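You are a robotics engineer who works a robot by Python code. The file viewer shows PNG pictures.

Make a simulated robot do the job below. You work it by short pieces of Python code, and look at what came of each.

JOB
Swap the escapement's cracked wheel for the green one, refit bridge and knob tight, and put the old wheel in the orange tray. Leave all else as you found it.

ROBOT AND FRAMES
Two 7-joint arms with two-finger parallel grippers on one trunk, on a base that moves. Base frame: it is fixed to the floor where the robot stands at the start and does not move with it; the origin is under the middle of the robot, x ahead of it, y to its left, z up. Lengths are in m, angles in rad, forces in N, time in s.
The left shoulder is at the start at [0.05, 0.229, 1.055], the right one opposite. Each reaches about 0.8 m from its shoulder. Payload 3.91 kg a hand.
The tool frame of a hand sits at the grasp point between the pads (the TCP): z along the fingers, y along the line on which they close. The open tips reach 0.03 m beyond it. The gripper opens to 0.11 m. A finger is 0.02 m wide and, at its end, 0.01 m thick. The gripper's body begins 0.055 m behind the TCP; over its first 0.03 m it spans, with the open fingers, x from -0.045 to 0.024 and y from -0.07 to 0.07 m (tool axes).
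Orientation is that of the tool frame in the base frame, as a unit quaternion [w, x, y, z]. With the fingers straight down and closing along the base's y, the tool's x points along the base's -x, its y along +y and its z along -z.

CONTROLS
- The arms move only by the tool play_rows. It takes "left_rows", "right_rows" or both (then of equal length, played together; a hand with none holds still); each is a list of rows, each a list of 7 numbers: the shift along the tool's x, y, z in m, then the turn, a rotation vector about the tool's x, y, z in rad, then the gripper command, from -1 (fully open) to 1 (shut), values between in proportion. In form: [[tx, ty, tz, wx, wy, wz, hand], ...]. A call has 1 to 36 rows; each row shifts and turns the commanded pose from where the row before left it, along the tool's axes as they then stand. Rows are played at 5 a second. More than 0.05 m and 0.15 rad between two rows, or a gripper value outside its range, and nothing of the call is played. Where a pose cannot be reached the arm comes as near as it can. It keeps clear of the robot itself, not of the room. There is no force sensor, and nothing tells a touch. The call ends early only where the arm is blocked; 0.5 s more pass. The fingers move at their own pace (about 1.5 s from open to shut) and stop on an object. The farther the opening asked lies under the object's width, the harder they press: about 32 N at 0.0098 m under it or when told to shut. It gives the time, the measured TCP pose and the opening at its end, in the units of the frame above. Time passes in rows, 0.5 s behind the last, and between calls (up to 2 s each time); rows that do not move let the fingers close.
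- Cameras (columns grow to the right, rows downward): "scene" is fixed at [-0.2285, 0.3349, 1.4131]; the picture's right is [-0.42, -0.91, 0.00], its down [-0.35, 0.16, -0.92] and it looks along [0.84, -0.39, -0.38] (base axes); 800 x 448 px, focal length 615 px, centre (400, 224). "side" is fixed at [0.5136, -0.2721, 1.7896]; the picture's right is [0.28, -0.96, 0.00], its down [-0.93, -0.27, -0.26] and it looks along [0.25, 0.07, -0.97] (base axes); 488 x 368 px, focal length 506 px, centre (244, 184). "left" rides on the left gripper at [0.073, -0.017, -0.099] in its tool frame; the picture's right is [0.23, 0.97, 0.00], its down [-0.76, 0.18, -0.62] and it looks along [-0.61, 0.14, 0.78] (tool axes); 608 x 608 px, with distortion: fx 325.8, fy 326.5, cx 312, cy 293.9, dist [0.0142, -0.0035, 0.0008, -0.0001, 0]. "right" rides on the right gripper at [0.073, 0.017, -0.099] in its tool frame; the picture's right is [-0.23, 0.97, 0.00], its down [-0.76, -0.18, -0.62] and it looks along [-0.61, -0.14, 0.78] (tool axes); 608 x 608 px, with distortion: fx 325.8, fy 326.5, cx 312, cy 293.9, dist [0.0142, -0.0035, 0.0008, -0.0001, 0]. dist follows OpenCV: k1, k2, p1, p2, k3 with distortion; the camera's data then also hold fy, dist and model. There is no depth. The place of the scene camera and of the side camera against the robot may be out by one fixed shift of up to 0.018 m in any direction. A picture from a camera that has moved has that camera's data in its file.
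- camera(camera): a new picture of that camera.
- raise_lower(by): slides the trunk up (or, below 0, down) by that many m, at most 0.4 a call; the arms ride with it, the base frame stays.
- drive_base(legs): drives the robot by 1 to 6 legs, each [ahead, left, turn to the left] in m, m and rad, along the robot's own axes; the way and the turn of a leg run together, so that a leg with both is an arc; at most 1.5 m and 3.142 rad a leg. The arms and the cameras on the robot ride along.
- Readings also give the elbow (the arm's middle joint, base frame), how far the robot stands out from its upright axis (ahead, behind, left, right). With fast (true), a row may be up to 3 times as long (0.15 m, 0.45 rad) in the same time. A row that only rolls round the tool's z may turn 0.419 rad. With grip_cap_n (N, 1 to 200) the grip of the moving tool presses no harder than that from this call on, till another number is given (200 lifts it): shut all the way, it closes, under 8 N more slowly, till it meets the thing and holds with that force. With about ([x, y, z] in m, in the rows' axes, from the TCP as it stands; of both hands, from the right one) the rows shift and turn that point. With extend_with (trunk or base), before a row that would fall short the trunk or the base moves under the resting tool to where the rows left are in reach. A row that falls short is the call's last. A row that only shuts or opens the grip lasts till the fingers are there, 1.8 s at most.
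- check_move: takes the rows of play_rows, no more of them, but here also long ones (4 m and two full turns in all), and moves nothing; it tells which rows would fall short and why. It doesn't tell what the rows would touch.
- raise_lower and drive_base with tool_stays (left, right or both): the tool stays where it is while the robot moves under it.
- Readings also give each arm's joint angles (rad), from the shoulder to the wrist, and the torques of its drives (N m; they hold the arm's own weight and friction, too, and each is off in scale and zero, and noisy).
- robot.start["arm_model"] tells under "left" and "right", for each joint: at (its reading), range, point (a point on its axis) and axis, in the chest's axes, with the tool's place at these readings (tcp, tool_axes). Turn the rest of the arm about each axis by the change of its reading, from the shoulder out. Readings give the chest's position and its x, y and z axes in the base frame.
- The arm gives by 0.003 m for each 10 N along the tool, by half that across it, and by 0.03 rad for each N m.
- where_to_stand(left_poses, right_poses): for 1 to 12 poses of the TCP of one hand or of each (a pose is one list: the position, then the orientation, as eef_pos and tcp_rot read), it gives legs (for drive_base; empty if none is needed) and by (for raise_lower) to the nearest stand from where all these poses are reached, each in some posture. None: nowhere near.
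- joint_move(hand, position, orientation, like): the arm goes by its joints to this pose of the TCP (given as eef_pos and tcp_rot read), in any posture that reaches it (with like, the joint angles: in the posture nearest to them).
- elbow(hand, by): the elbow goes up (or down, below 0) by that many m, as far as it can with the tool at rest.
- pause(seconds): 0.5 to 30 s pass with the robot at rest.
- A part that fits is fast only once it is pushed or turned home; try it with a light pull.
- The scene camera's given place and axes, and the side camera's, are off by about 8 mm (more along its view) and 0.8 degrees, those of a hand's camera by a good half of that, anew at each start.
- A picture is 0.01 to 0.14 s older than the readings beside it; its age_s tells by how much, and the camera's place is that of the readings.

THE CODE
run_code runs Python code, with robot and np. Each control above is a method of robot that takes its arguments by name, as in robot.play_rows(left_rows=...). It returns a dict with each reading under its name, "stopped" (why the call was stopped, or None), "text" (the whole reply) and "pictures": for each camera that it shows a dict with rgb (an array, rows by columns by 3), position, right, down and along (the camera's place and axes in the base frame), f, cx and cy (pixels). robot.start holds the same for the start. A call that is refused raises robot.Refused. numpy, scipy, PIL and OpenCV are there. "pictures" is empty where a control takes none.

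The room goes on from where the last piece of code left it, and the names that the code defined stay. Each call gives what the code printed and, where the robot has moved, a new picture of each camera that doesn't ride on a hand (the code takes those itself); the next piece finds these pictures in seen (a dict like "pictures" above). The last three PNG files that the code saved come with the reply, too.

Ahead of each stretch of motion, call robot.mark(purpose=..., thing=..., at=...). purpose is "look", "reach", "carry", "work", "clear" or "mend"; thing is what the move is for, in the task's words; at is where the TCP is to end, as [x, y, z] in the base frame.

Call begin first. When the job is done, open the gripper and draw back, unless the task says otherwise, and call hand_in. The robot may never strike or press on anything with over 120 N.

Request:
begin()

```text
The code runs in /workdir/runs/start0.
time: 0.0
left_eef_pos: [0.4788, 0.2421, 1.0612]
left_tcp_rot: [0.0, 0.0, 1.0, 0.0]
left_opening: 0.1101
left_joint angles: [1.831, 0.754, -1.316, 1.51, -1.391, 2.009, -2.32]
left_joint torques: [13.08, -0.61, 5.09, -0.34, 0.05, 0.05, 0.01]
left_elbow: [0.2793, 0.4249, 1.1224]
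right_eef_pos: [0.3773, -0.1753, 1.1123]
right_tcp_rot: [0.0, 0.001, 1.0, 0.001]
right_opening: 0.11
right_joint angles: [2.025, 0.728, -1.318, 1.784, -1.079, 2.011, -1.925]
right_joint torques: [6.46, 0.22, 6.34, -2.55, -0.02, 0.06, -0.02]
right_elbow: [0.2685, -0.4207, 1.1644]
trunk travel left (down, up): [-0.275, 0.228]
robot x, y, heading: [0.002, -0.0007, -0.002]
stands out: [0.527, 0.295, 0.496, 0.488]
chest position: [-0.0003, 0.0001, 1.0563]
chest axes: [[1.0, 0.0, 0.0], [0.0, 1.0, 0.0], [0.0, 0.0, 1.0]]
at 0 s; pictures: scene, side
```

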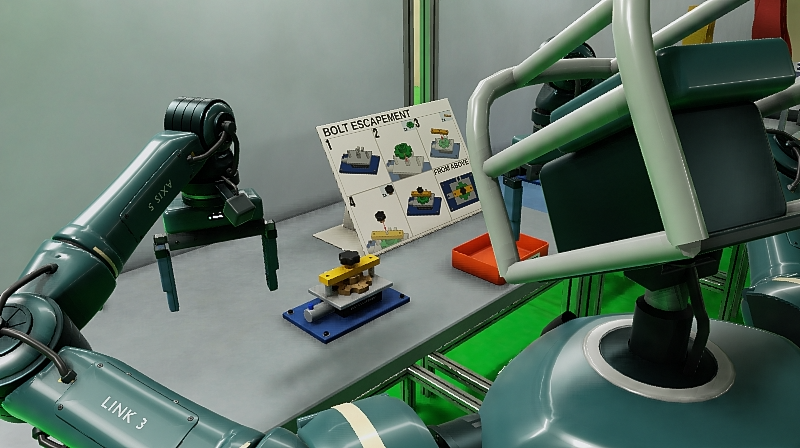

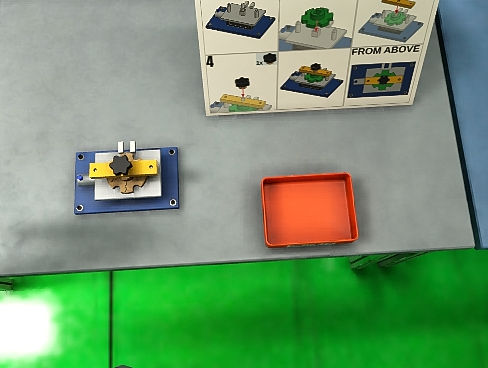

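```python
from PIL import Image
import cv2, os
print(os.getcwd())
print({k:(v if k not in('pictures','text','arm_model') else '...') for k,v in robot.start.items()})
def save(p,name,scale=1,crop=None):
    im=Image.fromarray(p['rgb'])
    if crop: im=im.crop(crop)
    if scale!=1: im=im.resize((int(im.width*scale),int(im.height*scale)),Image.LANCZOS)
    im.save(name)
P={}
for c in ['left','right','scene','side']:
    r=robot.camera(camera=c); P[c]=r['pictures'][c]
    print(c,{k:v for k,v in P[c].items() if k!='rgb'})
save(P['left'],'l.png',1.5);save(P['right'],'r.png',1.5);save(P['scene'],'s.png',4,(270,90,560,350))
print(robot.start['arm_model'])
```

```text
/workdir/runs/start0
{'stopped': None, 'text': '...', 'time': 0.0, 'left_eef_pos': [0.4788, 0.2421, 1.0612], 'left_tcp_rot': [0.0, 0.0, 1.0, 0.0], 'left_opening': 0.1101, 'left_joint angles': [1.831, 0.754, -1.316, 1.51, -1.391, 2.009, -2.32], 'left_joint torques': [13.08, -0.61, 5.09, -0.34, 0.05, 0.05, 0.01], 'left_elbow': [0.2793, 0.4249, 1.1224], 'right_eef_pos': [0.3773, -0.1753, 1.1123], 'right_tcp_rot': [0.0, 0.001, 1.0, 0.001], 'right_opening': 0.11, 'right_joint angles': [2.025, 0.728, -1.318, 1.784, -1.079, 2.011, -1.925], 'right_joint torques': [6.46, 0.22, 6.34, -2.55, -0.02, 0.06, -0.02], 'right_elbow': [0.2685, -0.4207, 1.1644], 'trunk travel left (down, up)': [-0.275, 0.228], 'robot x, y, heading': [0.002, -0.0007, -0.002], 'stands out': [0.527, 0.295, 0.496, 0.488], 'chest position': [-0.0003, 0.0001, 1.0563], 'chest axes': [[1.0, 0.0, 0.0], [0.0, 1.0, 0.0], [0.0, 0.0, 1.0]], 'pictures': '...', 'arm_model': '...'}
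left {'position': array([0.405 , 0.2261, 1.1601]), 'right': array([-2.270e-01,  9.739e-01, -3.000e-04]), 'down': array([0.7621, 0.1778, 0.6226]), 'along': array([ 0.6065,  0.1411, -0.7826]), 'f': 325.8, 'cx': 312.0, 'cy': 293.9, 'fy': 326.5, 'dist': array([ 0.0142, -0.0035,  0.0008, -0.0001,  0.    ]), 'model': 'radial', 'age_s': 0.026}
right {'position': array([ 0.3046, -0.1586,  1.2119]), 'right': array([0.2296, 0.9733, 0.0011]), 'down': array([ 0.7622, -0.1805,  0.6217]), 'along': array([ 0.6052, -0.1419, -0.7834]), 'f': 325.8, 'cx': 312.0, 'cy': 293.9, 'fy': 326.5, 'dist': array([ 0.0142, -0.0035,  0.0008, -0.0001,  0.    ]), 'model': 'radial', 'age_s': 0.022}
scene {'position': array([-0.2285,  0.3349,  1.4131]), 'right': array([-0.4205, -0.9073,  0.    ]), 'down': array([-0.3467,  0.1607, -0.9241]), 'along': array([ 0.8384, -0.3886, -0.3821]), 'f': 615.4, 'cx': 400.0, 'cy': 224.0, 'age_s': 0.033}
side {'position': array([ 0.5136, -0.2721,  1.7896]), 'right': array([ 0.2799, -0.96  ,  0.    ]), 'down': array([-0.9271, -0.2703, -0.2598]), 'along': array([ 0.2494,  0.0727, -0.9657]), 'f': 505.5, 'cx': 244.0, 'cy': 184.0, 'age_s': 0.05}
{'left': {'at': [1.83102, 0.75433, -1.31668, 1.50971, -1.3905, 2.00835, -2.31937], 'range': [[-1.15192, 2.96706], [-0.40143, 2.56563], [-2.56563, 2.56563], [0.03491, 2.51327], [-2.86234, 2.86234], [-2.00713, 2.00713], [-3.00197, 3.00197]], 'point': [[0.05, 0.1646, 0.0], [0.05, 0.229, 0.0], [0.1155, 0.2927, 0.0174], [0.2798, 0.4272, 0.0664], [0.3525, 0.3781, 0.1103], [0.4785, 0.243, 0.1969], [0.4785, 0.243, 0.1419]], 'axis': [[0.0, -1.0, 0.0], [-0.2573, 0.0, 0.9663], [-0.7042, -0.6848, -0.1875], [0.4154, -0.1832, -0.891], [-0.6177, 0.6622, -0.4241], [0.7314, 0.6819, -0.0004], [0.0, 0.0006, 1.0]], 'slides': [False, False, False, False, False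, False, False], 'tcp': [0.4785, 0.2429, 0.0069], 'tool_axes': [[-1.0, -0.0018, 0.0], [-0.0018, 1.0, -0.0006], [0.0, -0.0006, -1.0]]}, 'right': {'at': [2.02423, 0.7271, -1.3179, 1.78425, -1.07774, 2.00992, -1.92457], 'range': [[-1.15192, 2.96706], [-0.40143, 2.56563], [-2.56563, 2.56563], [0.03491, 2.51327], [-2.86234, 2.86234], [-2.00713, 2.00713], [-3.00197, 3.00197]], 'point': [[0.05, -0.1646, 0.0], [0.05, -0.229, 0.0], [0.1125, -0.2908, 0.0304], [0.2676, -0.4206, 0.1116], [0.313, -0.3491, 0.161], [0.3775, -0.1762, 0.2479], [0.3774, -0.1761, 0.1929]], 'axis': [[0.0, -1.0, 0.0], [0.4381, 0.0, -0.8989], [0.6716, -0.6647, 0.3273], [-0.5736, -0.187, 0.7975], [0.3159, 0.8478, 0.426], [-0.9372, 0.3487, 0.0011], [-0.0007, 0.0012, -1.0]], 'slides': [False, False, False, False, False, False, False], 'tcp': [0.3773, -0.176, 0.0579], 'tool_axes': [[-1.0, 0.0025, 0.0007], [0.0025, 1.0, 0.0012], [-0.0007, 0.0012, -1.0]]}}
at 0 s; pictures: l.png, r.png, s.png
```

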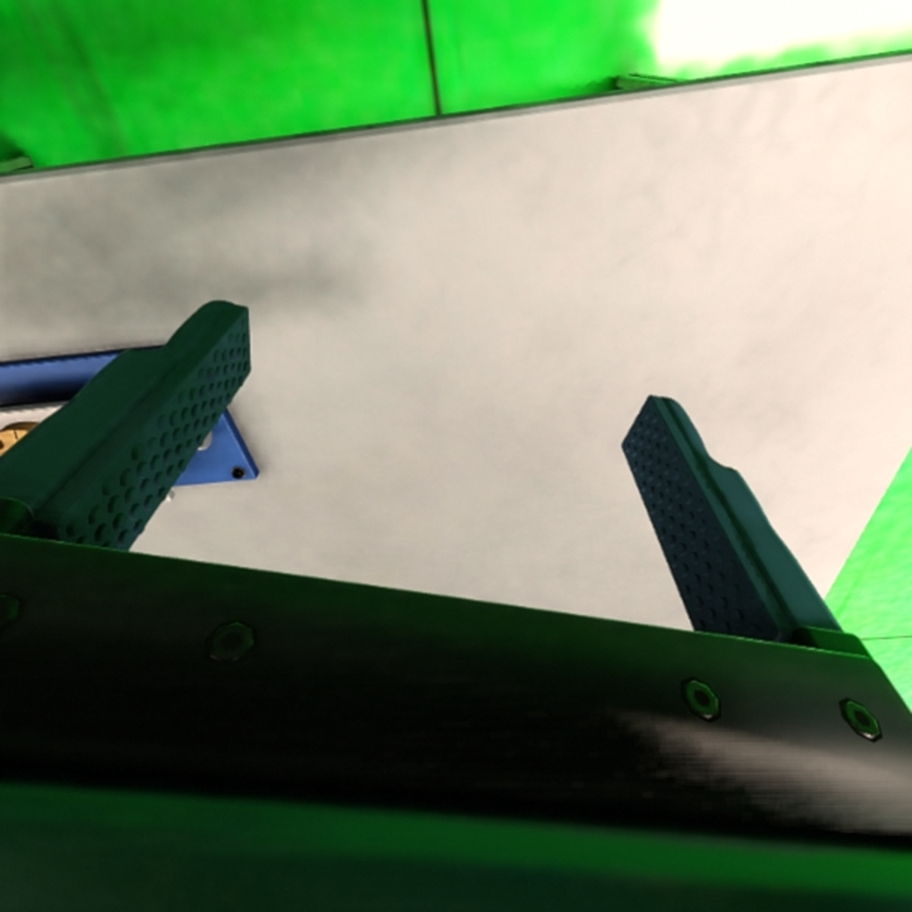

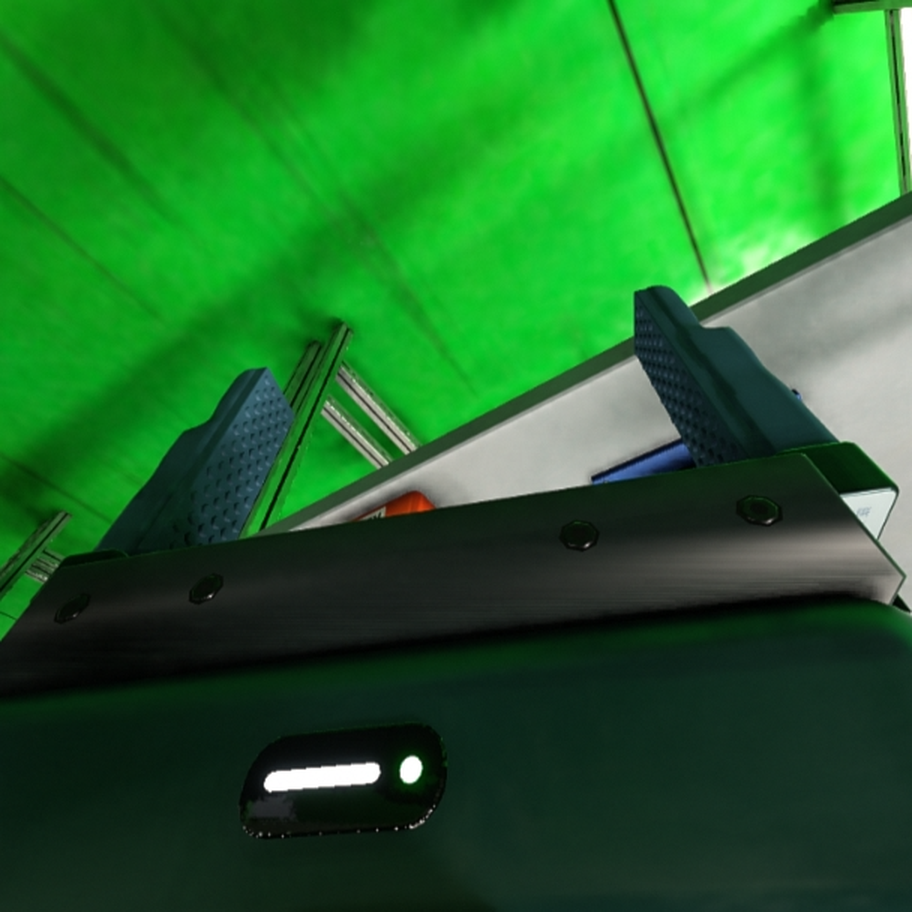

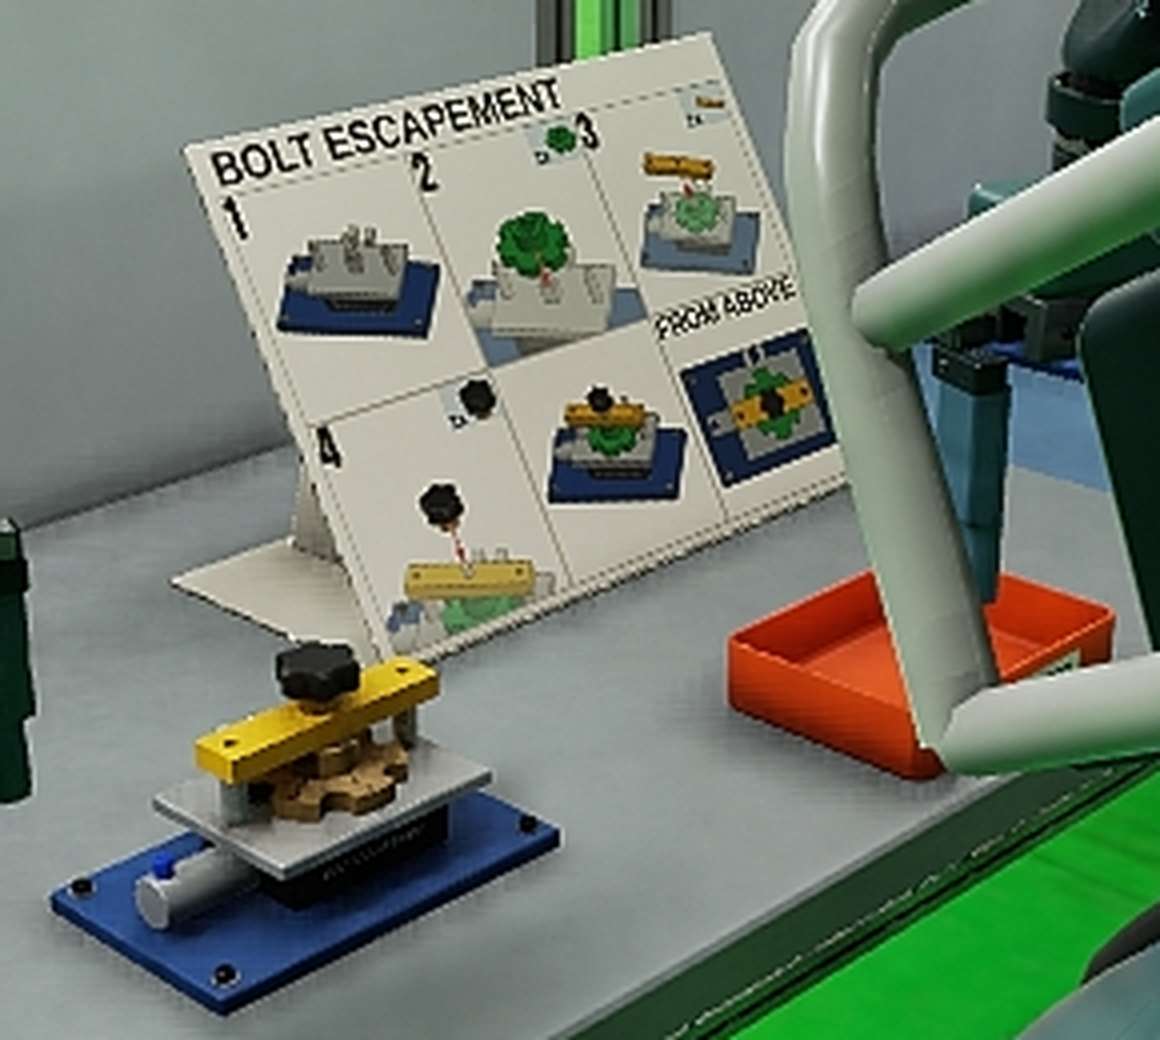

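```python
save(P['side'],'a.png',2.5);save(P['side'],'b.png',8,(60,125,200,230));save(P['scene'],'c.png',3,(440,0,800,330))
```

```text
at 0 s; pictures: a.png, b.png, c.png
```

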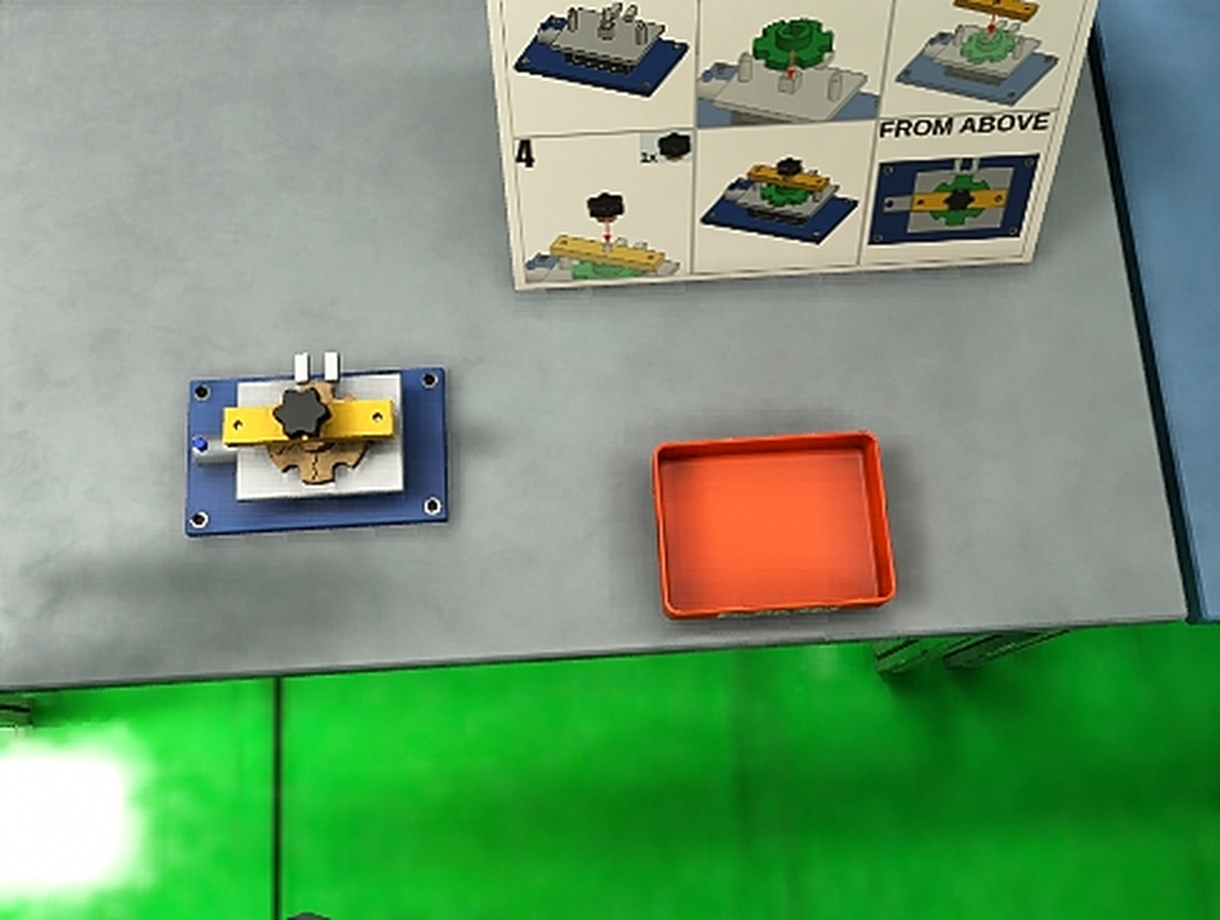

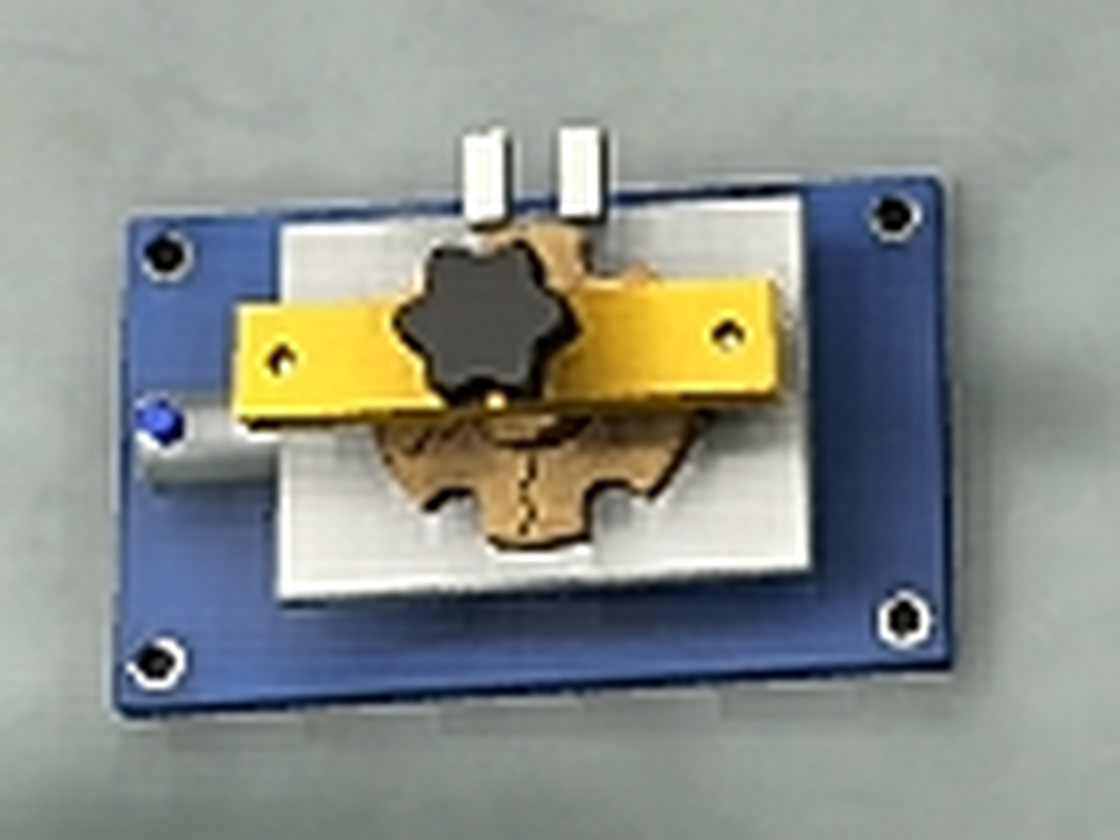

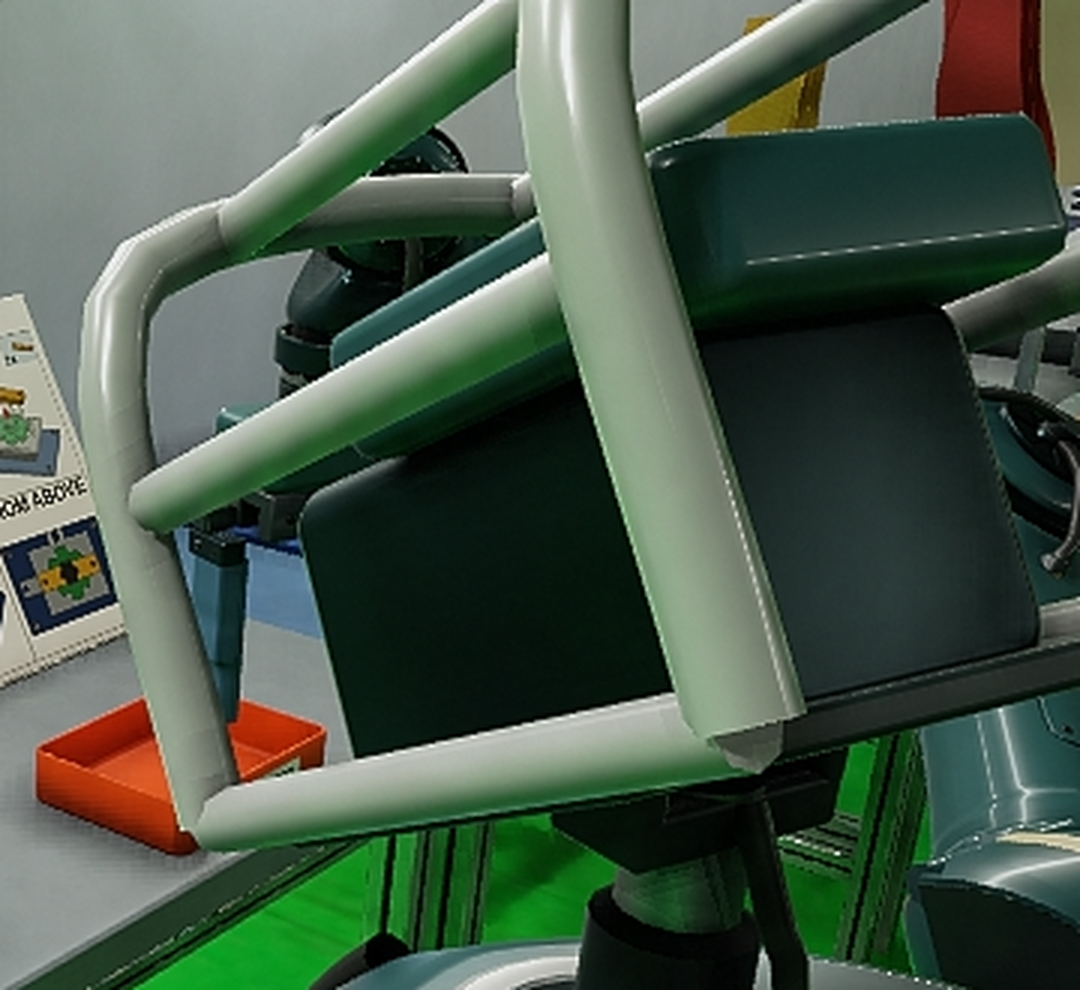

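```python
from scipy.spatial.transform import Rotation as Rot
def ray(p,u,v):
    if 'dist' in p and p['dist'] is not None:
        K=np.array([[p['f'],0,p['cx']],[0,p['fy'],p['cy']],[0,0,1]])
        xy=cv2.undistortPoints(np.array([[[u,v]]],float),K,np.array(p['dist']))[0,0]
    else: xy=((u-p['cx'])/p['f'],(v-p['cy'])/p['f'])
    d=np.array(p['along'])+xy[0]*np.array(p['right'])+xy[1]*np.array(p['down'])
    return np.array(p['position']),d/np.linalg.norm(d)
def onz(p,u,v,z):
    o,d=ray(p,u,v); return o+d*(z-o[2])/d[2]
def tri(obs):
    A=np.zeros((3,3));b=np.zeros(3);rs=[]
    for p,u,v in obs:
        o,d=ray(p,u,v);M=np.eye(3)-np.outer(d,d);A+=M;b+=M@o;rs.append((o,M))
    x=np.linalg.solve(A,b)
    return x,[round(float(np.linalg.norm(M@(x-o))),4) for o,M in rs]
def proj(p,X):
    X=np.atleast_2d(X)-np.array(p['position'])
    c=np.stack([X@np.array(p['right']),X@np.array(p['down']),X@np.array(p['along'])],1)
    if 'dist' in p:
        K=np.array([[p['f'],0,p['cx']],[0,p['fy'],p['cy']],[0,0,1]])
        return cv2.projectPoints(c,np.zeros(3),np.zeros(3),K,np.array(p['dist']))[0][:,0]
    return np.stack([p['cx']+p['f']*c[:,0]/c[:,2],p['cy']+p['f']*c[:,1]/c[:,2]],1)
np.set_printoptions(precision=4,suppress=True)
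sc=lambda x,y:(P['scene'],270+x/4,90+y/4)
sd=lambda x,y:(P['side'],60+x/8,125+y/8)
pts={'knob':(sc(318,660),sd(483,320)),'holeL':(sc(230,743),sd(281,360)),'holeR':(sc(402,670),sd(727,333)),
'boltFL':(sc(225,973),sd(156,662)),'boltBL':(sc(82,885),sd(164,254)),'boltFR':(sc(528,822),sd(903,618)),
'plateFL':(sc(280,868),sd(279,597)),'plateFR':(sc(492,772),sd(810,565)),'plateBL':(sc(154,800),sd(281,226)),
'blueFL':(sc(222,1000),sd(115,710)),'blueFR':(sc(560,830),sd(950,662)),
'trayBL':(sc(730,640),(P['side'],655/2.5,445/2.5)),'trayFR':(sc(1113,612),(P['side'],893/2.5,597/2.5)),
'sheetL':(sc(385,668),(P['side'],516/2.5,290/2.5))}
for k,v in pts.items(): print(k,*tri(v))
```

```text
knob [0.7019 0.0048 0.9486] [0.0028, 0.0028]
holeL [0.6856 0.0522 0.9256] [0.003, 0.003]
holeR [ 0.7189 -0.0415  0.9271] [0.0031, 0.0031]
boltFL [0.6213 0.0803 0.8547] [0.0038, 0.0038]
boltBL [0.7167 0.1149 0.8545] [0.004, 0.004]
boltFR [ 0.6801 -0.0862  0.8573] [0.004, 0.004]
plateFL [0.6401 0.0474 0.8865] [0.0031, 0.0031]
plateFR [ 0.6805 -0.068   0.8873] [0.0041, 0.0041]
plateBL [0.724  0.078  0.8852] [0.0042, 0.0042]
blueFL [0.608  0.0865 0.8512] [0.0041, 0.0041]
blueFR [ 0.6737 -0.0994  0.8531] [0.0041, 0.0041]
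trayBL [ 0.7641 -0.2374  0.8853] [0.0055, 0.0055]
trayFR [ 0.7026 -0.4311  0.8884] [0.0045, 0.0045]
sheetL [ 0.8678 -0.0924  0.853 ] [0.0022, 0.0022]
at 0 s; pictures: none, as the robot has not moved
```

```python
def ortho(p,z,xr,yr,res):
    xs=np.arange(xr[1],xr[0],-res);ys=np.arange(yr[1],yr[0],-res)
    X,Y=np.meshgrid(xs,ys,indexing='ij')
    W=np.stack([X.ravel(),Y.ravel(),np.full(X.size,z)],1)
    c=W-np.array(p['position'])
    cz=c@np.array(p['along']);x=(c@np.array(p['right']))/cz;y=(c@np.array(p['down']))/cz
    if 'dist' in p:
        k=p['dist'];r2=x*x+y*y;rad=1+k[0]*r2+k[1]*r2*r2
        xd=x*rad+2*k[2]*x*y+k[3]*(r2+2*x*x);yd=y*rad+k[2]*(r2+2*y*y)+2*k[3]*x*y
        u=p['cx']+p['f']*xd;v=p['cy']+p['fy']*yd
        u[r2>4]=-10
    else: u=p['cx']+p['f']*x;v=p['cy']+p['f']*y
    u[cz<=0]=-10
    return cv2.remap(p['rgb'],u.reshape(X.shape).astype(np.float32),v.reshape(X.shape).astype(np.float32),cv2.INTER_CUBIC)
ims=[ortho(P[c],0.845,(0.2,1.6),(-1.4,0.9),0.003) for c in ['scene','side','left','right']]
Image.fromarray(np.vstack([np.hstack(ims[:2]),np.hstack(ims[2:])])).save('o.png')
save(P['scene'],'s.png',2)
```

```text
at 0 s; pictures: o.png, s.png
```

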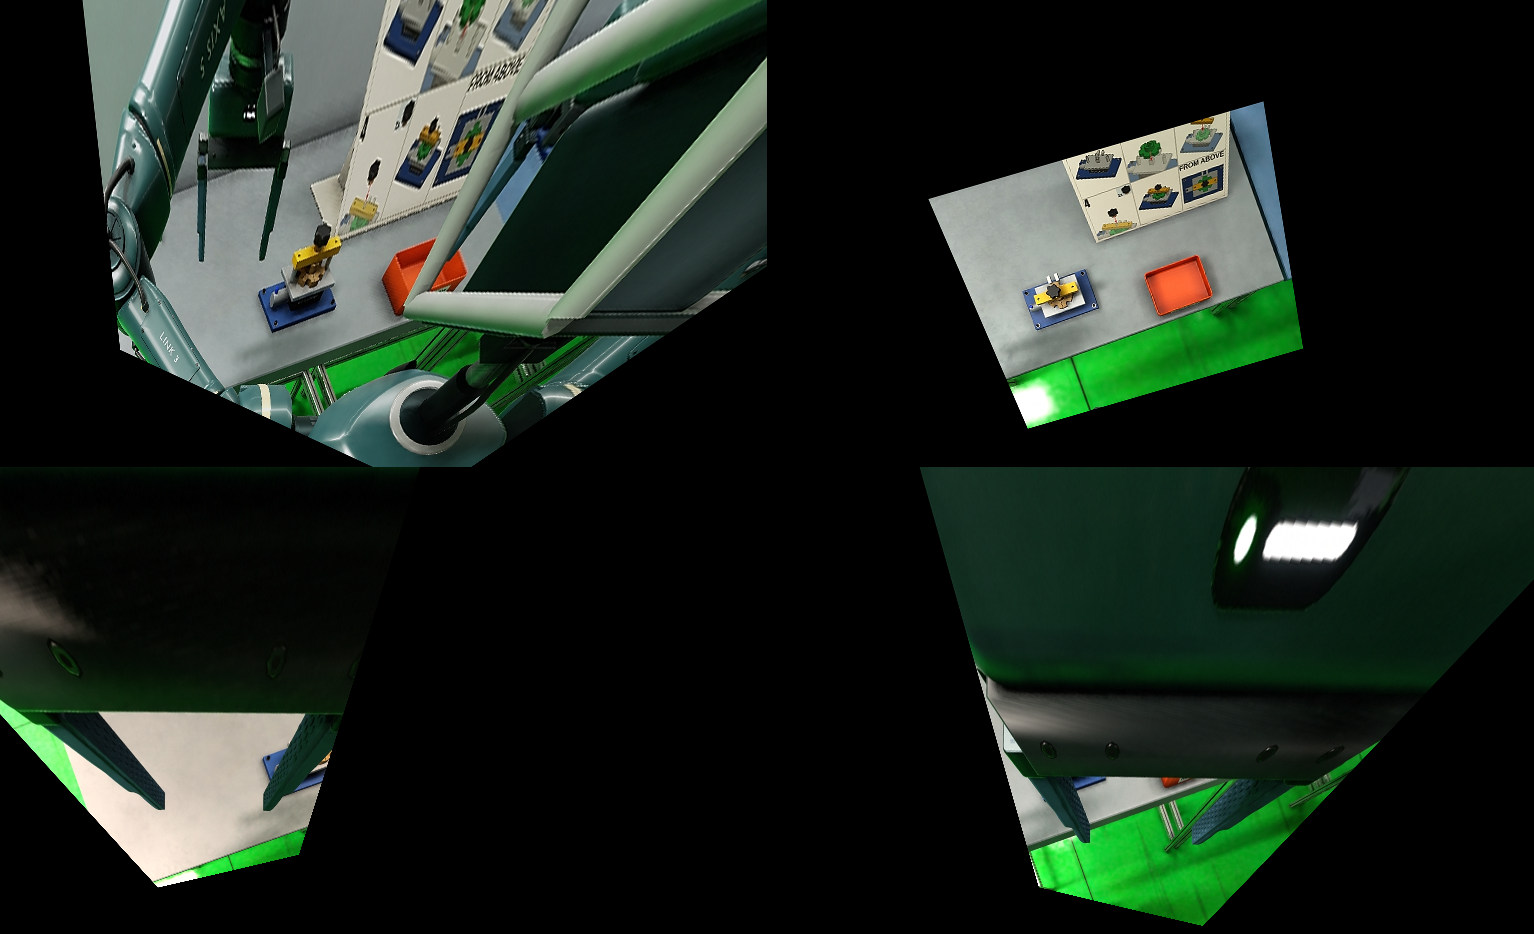

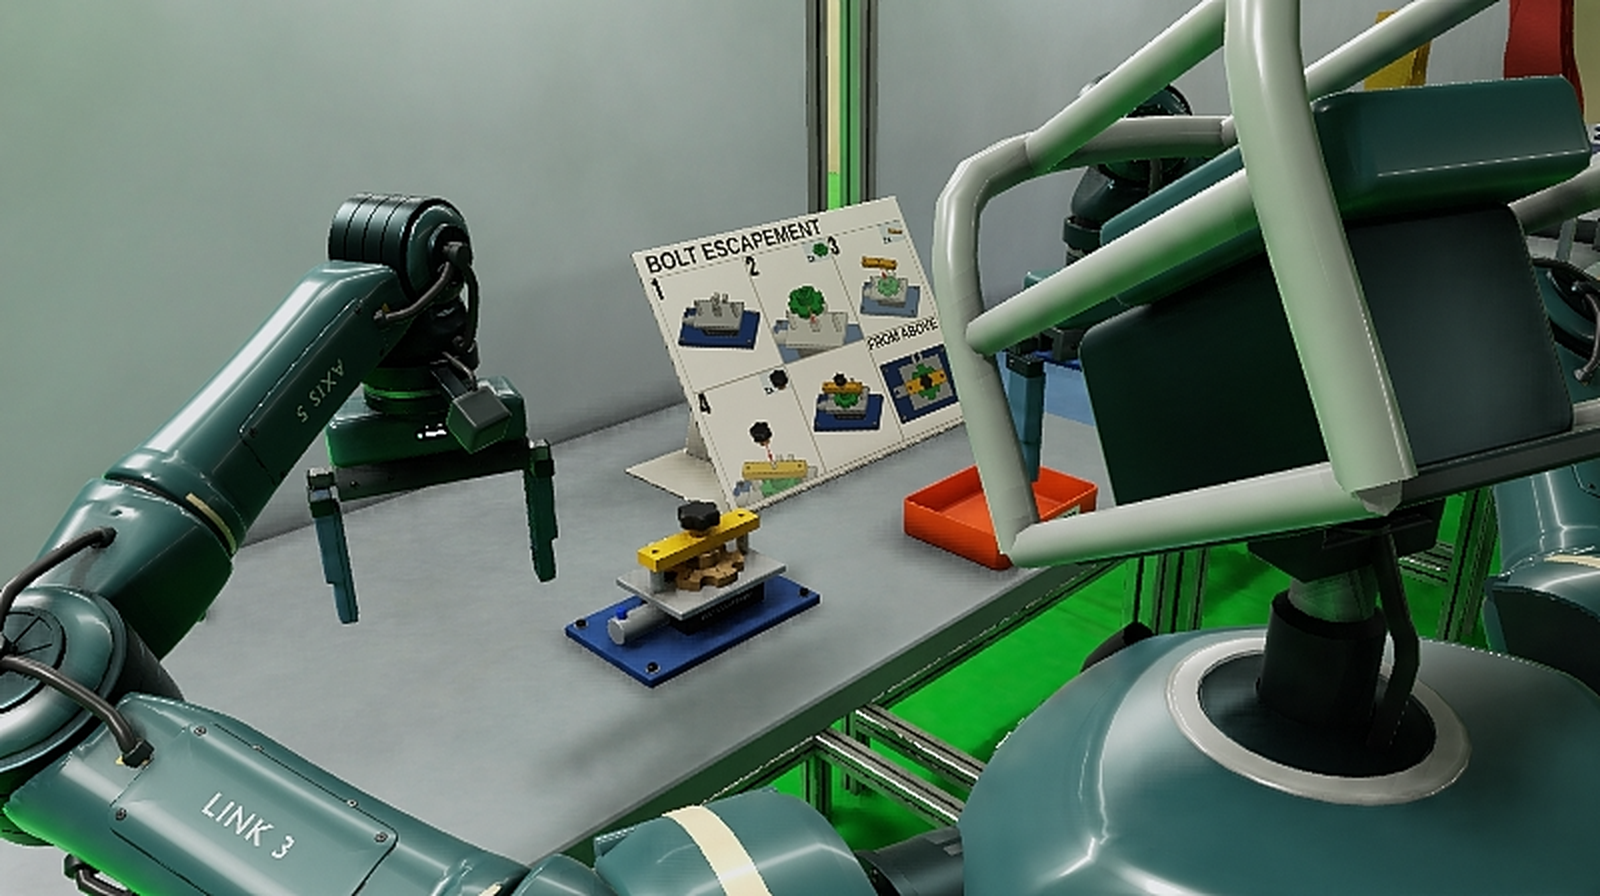

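```python
save(P['scene'],'a.png',12,(70,270,150,340))
print(onz(P['scene'],102,308,0.85))
```

```text
[0.8736 0.4154 0.85  ]
at 0 s; pictures: a.png
```

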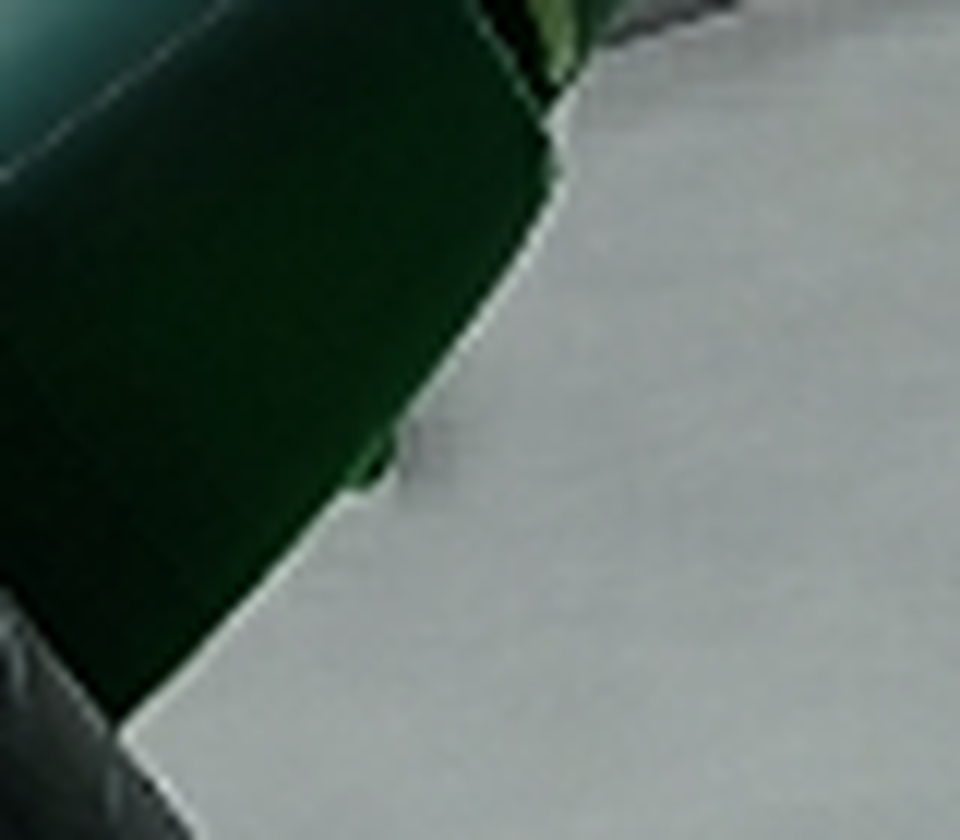

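```python
ZT=0.845
e1=onz(P['side'],0,275,ZT);e2=onz(P['side'],474,246,ZT);print('front',e1,e2)
d=(e1-e2)[:2];d/=np.linalg.norm(d);Lv=np.array([*d,0]);Nv=np.array([d[1],-d[0],0]);print(Nv,np.degrees(np.arctan2(Nv[1],Nv[0])))
tb=lambda X:np.array([X@Nv,X@Lv,X[2]])
print('front',tb(e1),tb(e2))
for n,(c,u,v) in dict(back1=('scene',125,272),back2=('scene',340,203),front1=('scene',266,433),front2=('scene',540,285),lend1=('left',828/1.5,598/1.5),lend2=('left',911/1.5,450/1.5),lf1=('left',0,182/1.5),lf2=('left',900/1.5,62/1.5),green=('scene',101.5,310),sheetL=('side',206,116),sheetR=('side',413,105)).items():
    print(n,tb(onz(P[c],u,v,ZT)))
print('esc',tb(np.array([.702,.005,.95])),'tray',tb(np.array([.733,-.334,.88])))
def quat(R):
    q=Rot.from_matrix(R).as_quat();return [q[3],q[0],q[1],q[2]]
def Rq(q): return Rot.from_quat([q[1],q[2],q[3],q[0]]).as_matrix()
R0=np.diag([-1.,1,-1])
def Rdown(yaw,tilt=0):
    # yaw about base z; tilt>0 leans fingers forward (away from the camera side)
    return Rot.from_euler('z',yaw).as_matrix()@Rot.from_euler('y',-tilt).as_matrix()@R0
th=np.arctan2(Nv[1],Nv[0])
for lp,rp in [([[.88,.45,.875]+quat(Rdown(th))],None),([[.88,.45,.875]+quat(Rdown(th,.5))],None),([[.88,.45,.875]+quat(Rdown(th)),[.702,.005,.93]+quat(Rdown(th))],[[.702,.005,.96]+quat(Rdown(th)),[.733,-.334,.9]+quat(Rdown(th))]),([[.702,.005,.93]+quat(Rdown(th))],[[.702,.005,.96]+quat(Rdown(th)),[.733,-.334,.9]+quat(Rdown(th))])]:
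    kw={'left_poses':lp}
    if rp: kw['right_poses']=rp
    print(robot.where_to_stand(**kw)['text'])
```

```text
front [0.4645 0.1826 0.845 ] [ 0.7627 -0.6483  0.845 ]
[0.9412 0.3377 0.    ] 19.739434664496496
front [0.4989 0.015  0.845 ] [ 0.4989 -0.8678  0.845 ]
back1 [1.0869 0.0048 0.845 ]
back2 [ 1.0902 -0.5616  0.845 ]
front1 [0.4845 0.0636 0.845 ]
front2 [ 0.4631 -0.5482  0.845 ]
lend1 [0.9692 0.4129 0.845 ]
lend2 [0.7581 0.4104 0.845 ]
lf1 [ 0.4867 -0.1985  0.845 ]
lf2 [0.4886 0.2925 0.845 ]
green [0.9653 0.0967 0.845 ]
sheetL [ 0.7909 -0.3775  0.845 ]
sheetR [ 0.7894 -0.7958  0.845 ]
esc [ 0.6624 -0.2324  0.95  ] tray [ 0.5771 -0.5619  0.88  ]
legs: [[0.225, 0.15, 0.0], [0.0, 0.0, -1.047]]
by: 0.0
legs: [[0.3, 0.0, 0.0]]
by: 0.0
legs: [[0.3, 0.0, 0.0], [0.0, 0.0, -0.262]]
by: 0.0
legs: [[0.225, 0.0, 0.0]]
by: 0.0
at 0 s; pictures: scene, side
```

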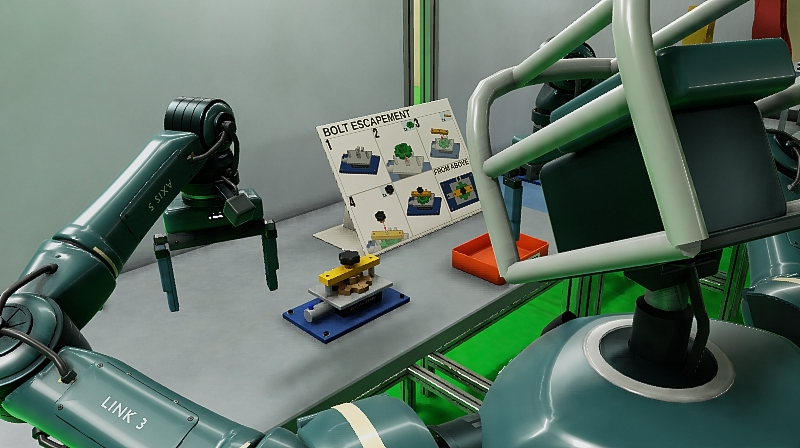

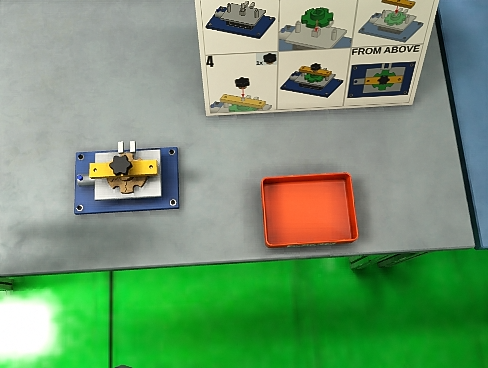

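```python
import time
from scipy.optimize import least_squares
AM=robot.start['arm_model']
def fk(h,q,full=False):
    m=AM[h];R=np.eye(3);t=np.zeros(3);pts=[]
    for i in range(7):
        a=np.array(m['axis'][i]);a=a/np.linalg.norm(a);p=np.array(m['point'][i])
        pts.append(R@p+t)
        Ri=Rot.from_rotvec(a*(q[i]-m['at'][i])).as_matrix()
        t=t+R@(p-Ri@p);R=R@Ri
    out=(R@np.array(m['tcp'])+t,R@np.array(m['tool_axes']).T)
    return out+(pts,) if full else out
def ik(h,p,R,stand,q0=None):
    bx,by,bt,cz=stand;Rb=Rot.from_euler('z',bt).as_matrix()
    pc=Rb.T@(np.array(p)-[bx,by,cz]);Rc=Rb.T@R
    rg=np.array(AM[h]['range']);q0=np.clip(AM[h]['at'] if q0 is None else q0,rg[:,0]+1e-3,rg[:,1]-1e-3)
    def f(q):
        a,b=fk(h,q);return np.r_[(a-pc),0.2*Rot.from_matrix(b@Rc.T).as_rotvec(),0.001*(q-q0)]
    s=least_squares(f,q0,bounds=(rg[:,0],rg[:,1]),max_nfev=60)
    return s.x,np.linalg.norm(s.fun[:6])
W=lambda dpt,lft,z:Nv*dpt+Lv*lft+np.array([0,0,z])
for dp in (0.9,0.97,1.03):
  for lf in (0.13,-0.2):
    r=robot.where_to_stand(left_poses=[list(W(dp,lf,.875))+quat(Rdown(th))],right_poses=[[.702,.005,.96]+quat(Rdown(th))])
    lg=r.get('legs')
    print(dp,lf,lg,r.get('by'), tb(np.array([lg[0][0],lg[0][1],0])) if lg else None)
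for dp,lf,hd in [(0.25,-0.15,th),(0.28,-0.15,th),(0.28,-0.1,0),(0.28,-0.15,0.15),(0.28,-0.2,th)]:
  for cz in (1.056,1.15):
    s=(*W(dp,lf,0)[:2],hd,cz)
    print(dp,lf,round(hd,2),cz,[ (n,round(ik(h,p,R,s)[1],3)) for n,h,p,R in [('g0','left',[.88,.45,.88],Rdown(th)),('g20','left',[.88,.45,.88],Rdown(th,.35)),('eL','left',[.702,.005,.92],Rdown(th)),('eLhi','left',[.702,.005,1.03],Rdown(th)),('kR','right',[.702,.005,.96],Rdown(th)),('kRhi','right',[.702,.005,1.03],Rdown(th)),('tR','right',[.733,-.334,.89],Rdown(th)),('tL','left',[.733,-.334,.89],Rdown(th-.7))]])
```

```text
0.9 0.13 [[0.3, 0.075, 0.0]] 0.0 [ 0.3077 -0.0307  0.    ]
0.9 -0.2 [[0.375, -0.15, 0.0]] 0.0 [ 0.3023 -0.2678  0.    ]
0.97 0.13 [[0.3, 0.0, 0.0], [0.0, 0.0, -0.262]] 0.0 [ 0.2824 -0.1013  0.    ]
0.97 -0.2 [[0.375, -0.15, 0.0]] 0.0 [ 0.3023 -0.2678  0.    ]
1.03 0.13 [[0.3, 0.0, 0.0], [0.0, 0.0, -0.262]] 0.0 [ 0.2824 -0.1013  0.    ]
1.03 -0.2 None None None
0.25 -0.15 0.34 1.056 [('g0', np.float64(0.054)), ('g20', np.float64(0.008)), ('eL', np.float64(0.0)), ('eLhi', np.float64(0.0)), ('kR', np.float64(0.0)), ('kRhi', np.float64(0.0)), ('tR', np.float64(0.0)), ('tL', np.float64(0.148))]
0.25 -0.15 0.34 1.15 [('g0', np.float64(0.057)), ('g20', np.float64(0.013)), ('eL', np.float64(0.0)), ('eLhi', np.float64(0.0)), ('kR', np.float64(0.0)), ('kRhi', np.float64(0.0)), ('tR', np.float64(0.0)), ('tL', np.float64(0.148))]
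0.28 -0.15 0.34 1.056 [('g0', np.float64(0.033)), ('g20', np.float64(0.0)), ('eL', np.float64(0.0)), ('eLhi', np.float64(0.0)), ('kR', np.float64(0.0)), ('kRhi', np.float64(0.0)), ('tR', np.float64(0.0)), ('tL', np.float64(0.149))]
0.28 -0.15 0.34 1.15 [('g0', np.float64(0.036)), ('g20', np.float64(0.0)), ('eL', np.float64(0.0)), ('eLhi', np.float64(0.0)), ('kR', np.float64(0.0)), ('kRhi', np.float64(0.0)), ('tR', np.float64(0.0)), ('tL', np.float64(0.148))]
0.28 -0.1 0 1.056 [('g0', np.float64(0.0)), ('g20', np.float64(0.0)), ('eL', np.float64(0.0)), ('eLhi', np.float64(0.0)), ('kR', np.float64(0.0)), ('kRhi', np.float64(0.0)), ('tR', np.float64(0.0)), ('tL', np.float64(0.1))]
0.28 -0.1 0 1.15 [('g0', np.float64(0.0)), ('g20', np.float64(0.0)), ('eL', np.float64(0.0)), ('eLhi', np.float64(0.0)), ('kR', np.float64(0.0)), ('kRhi', np.float64(0.0)), ('tR', np.float64(0.0)), ('tL', np.float64(0.102))]
0.28 -0.15 0.15 1.056 [('g0', np.float64(0.005)), ('g20', np.float64(0.0)), ('eL', np.float64(0.0)), ('eLhi', np.float64(0.0)), ('kR', np.float64(0.0)), ('kRhi', np.float64(0.0)), ('tR', np.float64(0.0)), ('tL', np.float64(0.101))]
0.28 -0.15 0.15 1.15 [('g0', np.float64(0.008)), ('g20', np.float64(0.0)), ('eL', np.float64(0.0)), ('eLhi', np.float64(0.0)), ('kR', np.float64(0.0)), ('kRhi', np.float64(0.0)), ('tR', np.float64(0.0)), ('tL', np.float64(0.102))]
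0.28 -0.2 0.34 1.056 [('g0', np.float64(0.04)), ('g20', np.float64(0.0)), ('eL', np.float64(0.0)), ('eLhi', np.float64(0.0)), ('kR', np.float64(0.0)), ('kRhi', np.float64(0.0)), ('tR', np.float64(0.0)), ('tL', np.float64(0.111))]
0.28 -0.2 0.34 1.15 [('g0', np.float64(0.043)), ('g20', np.float64(0.002)), ('eL', np.float64(0.0)), ('eLhi', np.float64(0.0)), ('kR', np.float64(0.0)), ('kRhi', np.float64(0.0)), ('tR', np.float64(0.0)), ('tL', np.float64(0.111))]
at 0 s; pictures: scene, side
```

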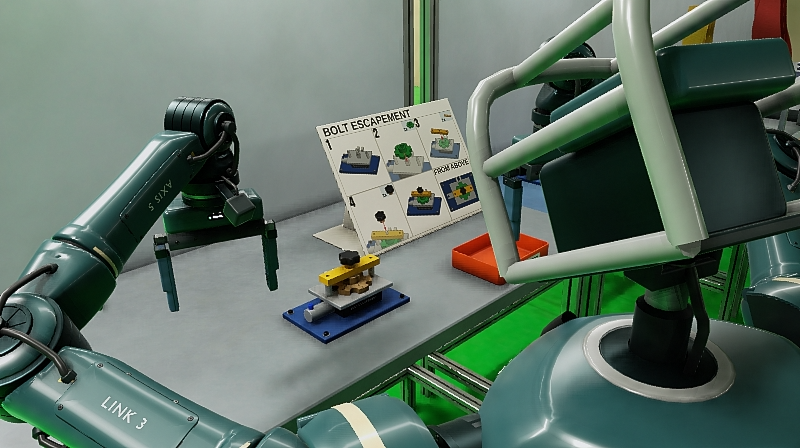

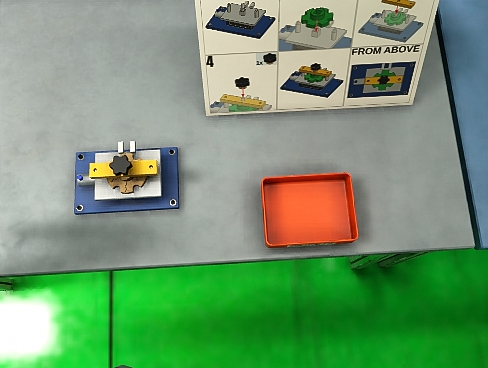

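```python
acc={}
for c in ['side','scene']:
    acc[c]=np.mean([robot.camera(camera=c)['pictures'][c]['rgb'].astype(float) for _ in range(4)],0).astype(np.uint8)
save({'rgb':acc['side']},'a.png',6.5,(195,0,440,120))
save({'rgb':acc['scene']},'b.png',8,(310,90,490,255))
save({'rgb':acc['scene']},'c.png',10,(278,243,415,348))
```

```text
at 0 s; pictures: a.png, b.png, c.png
```

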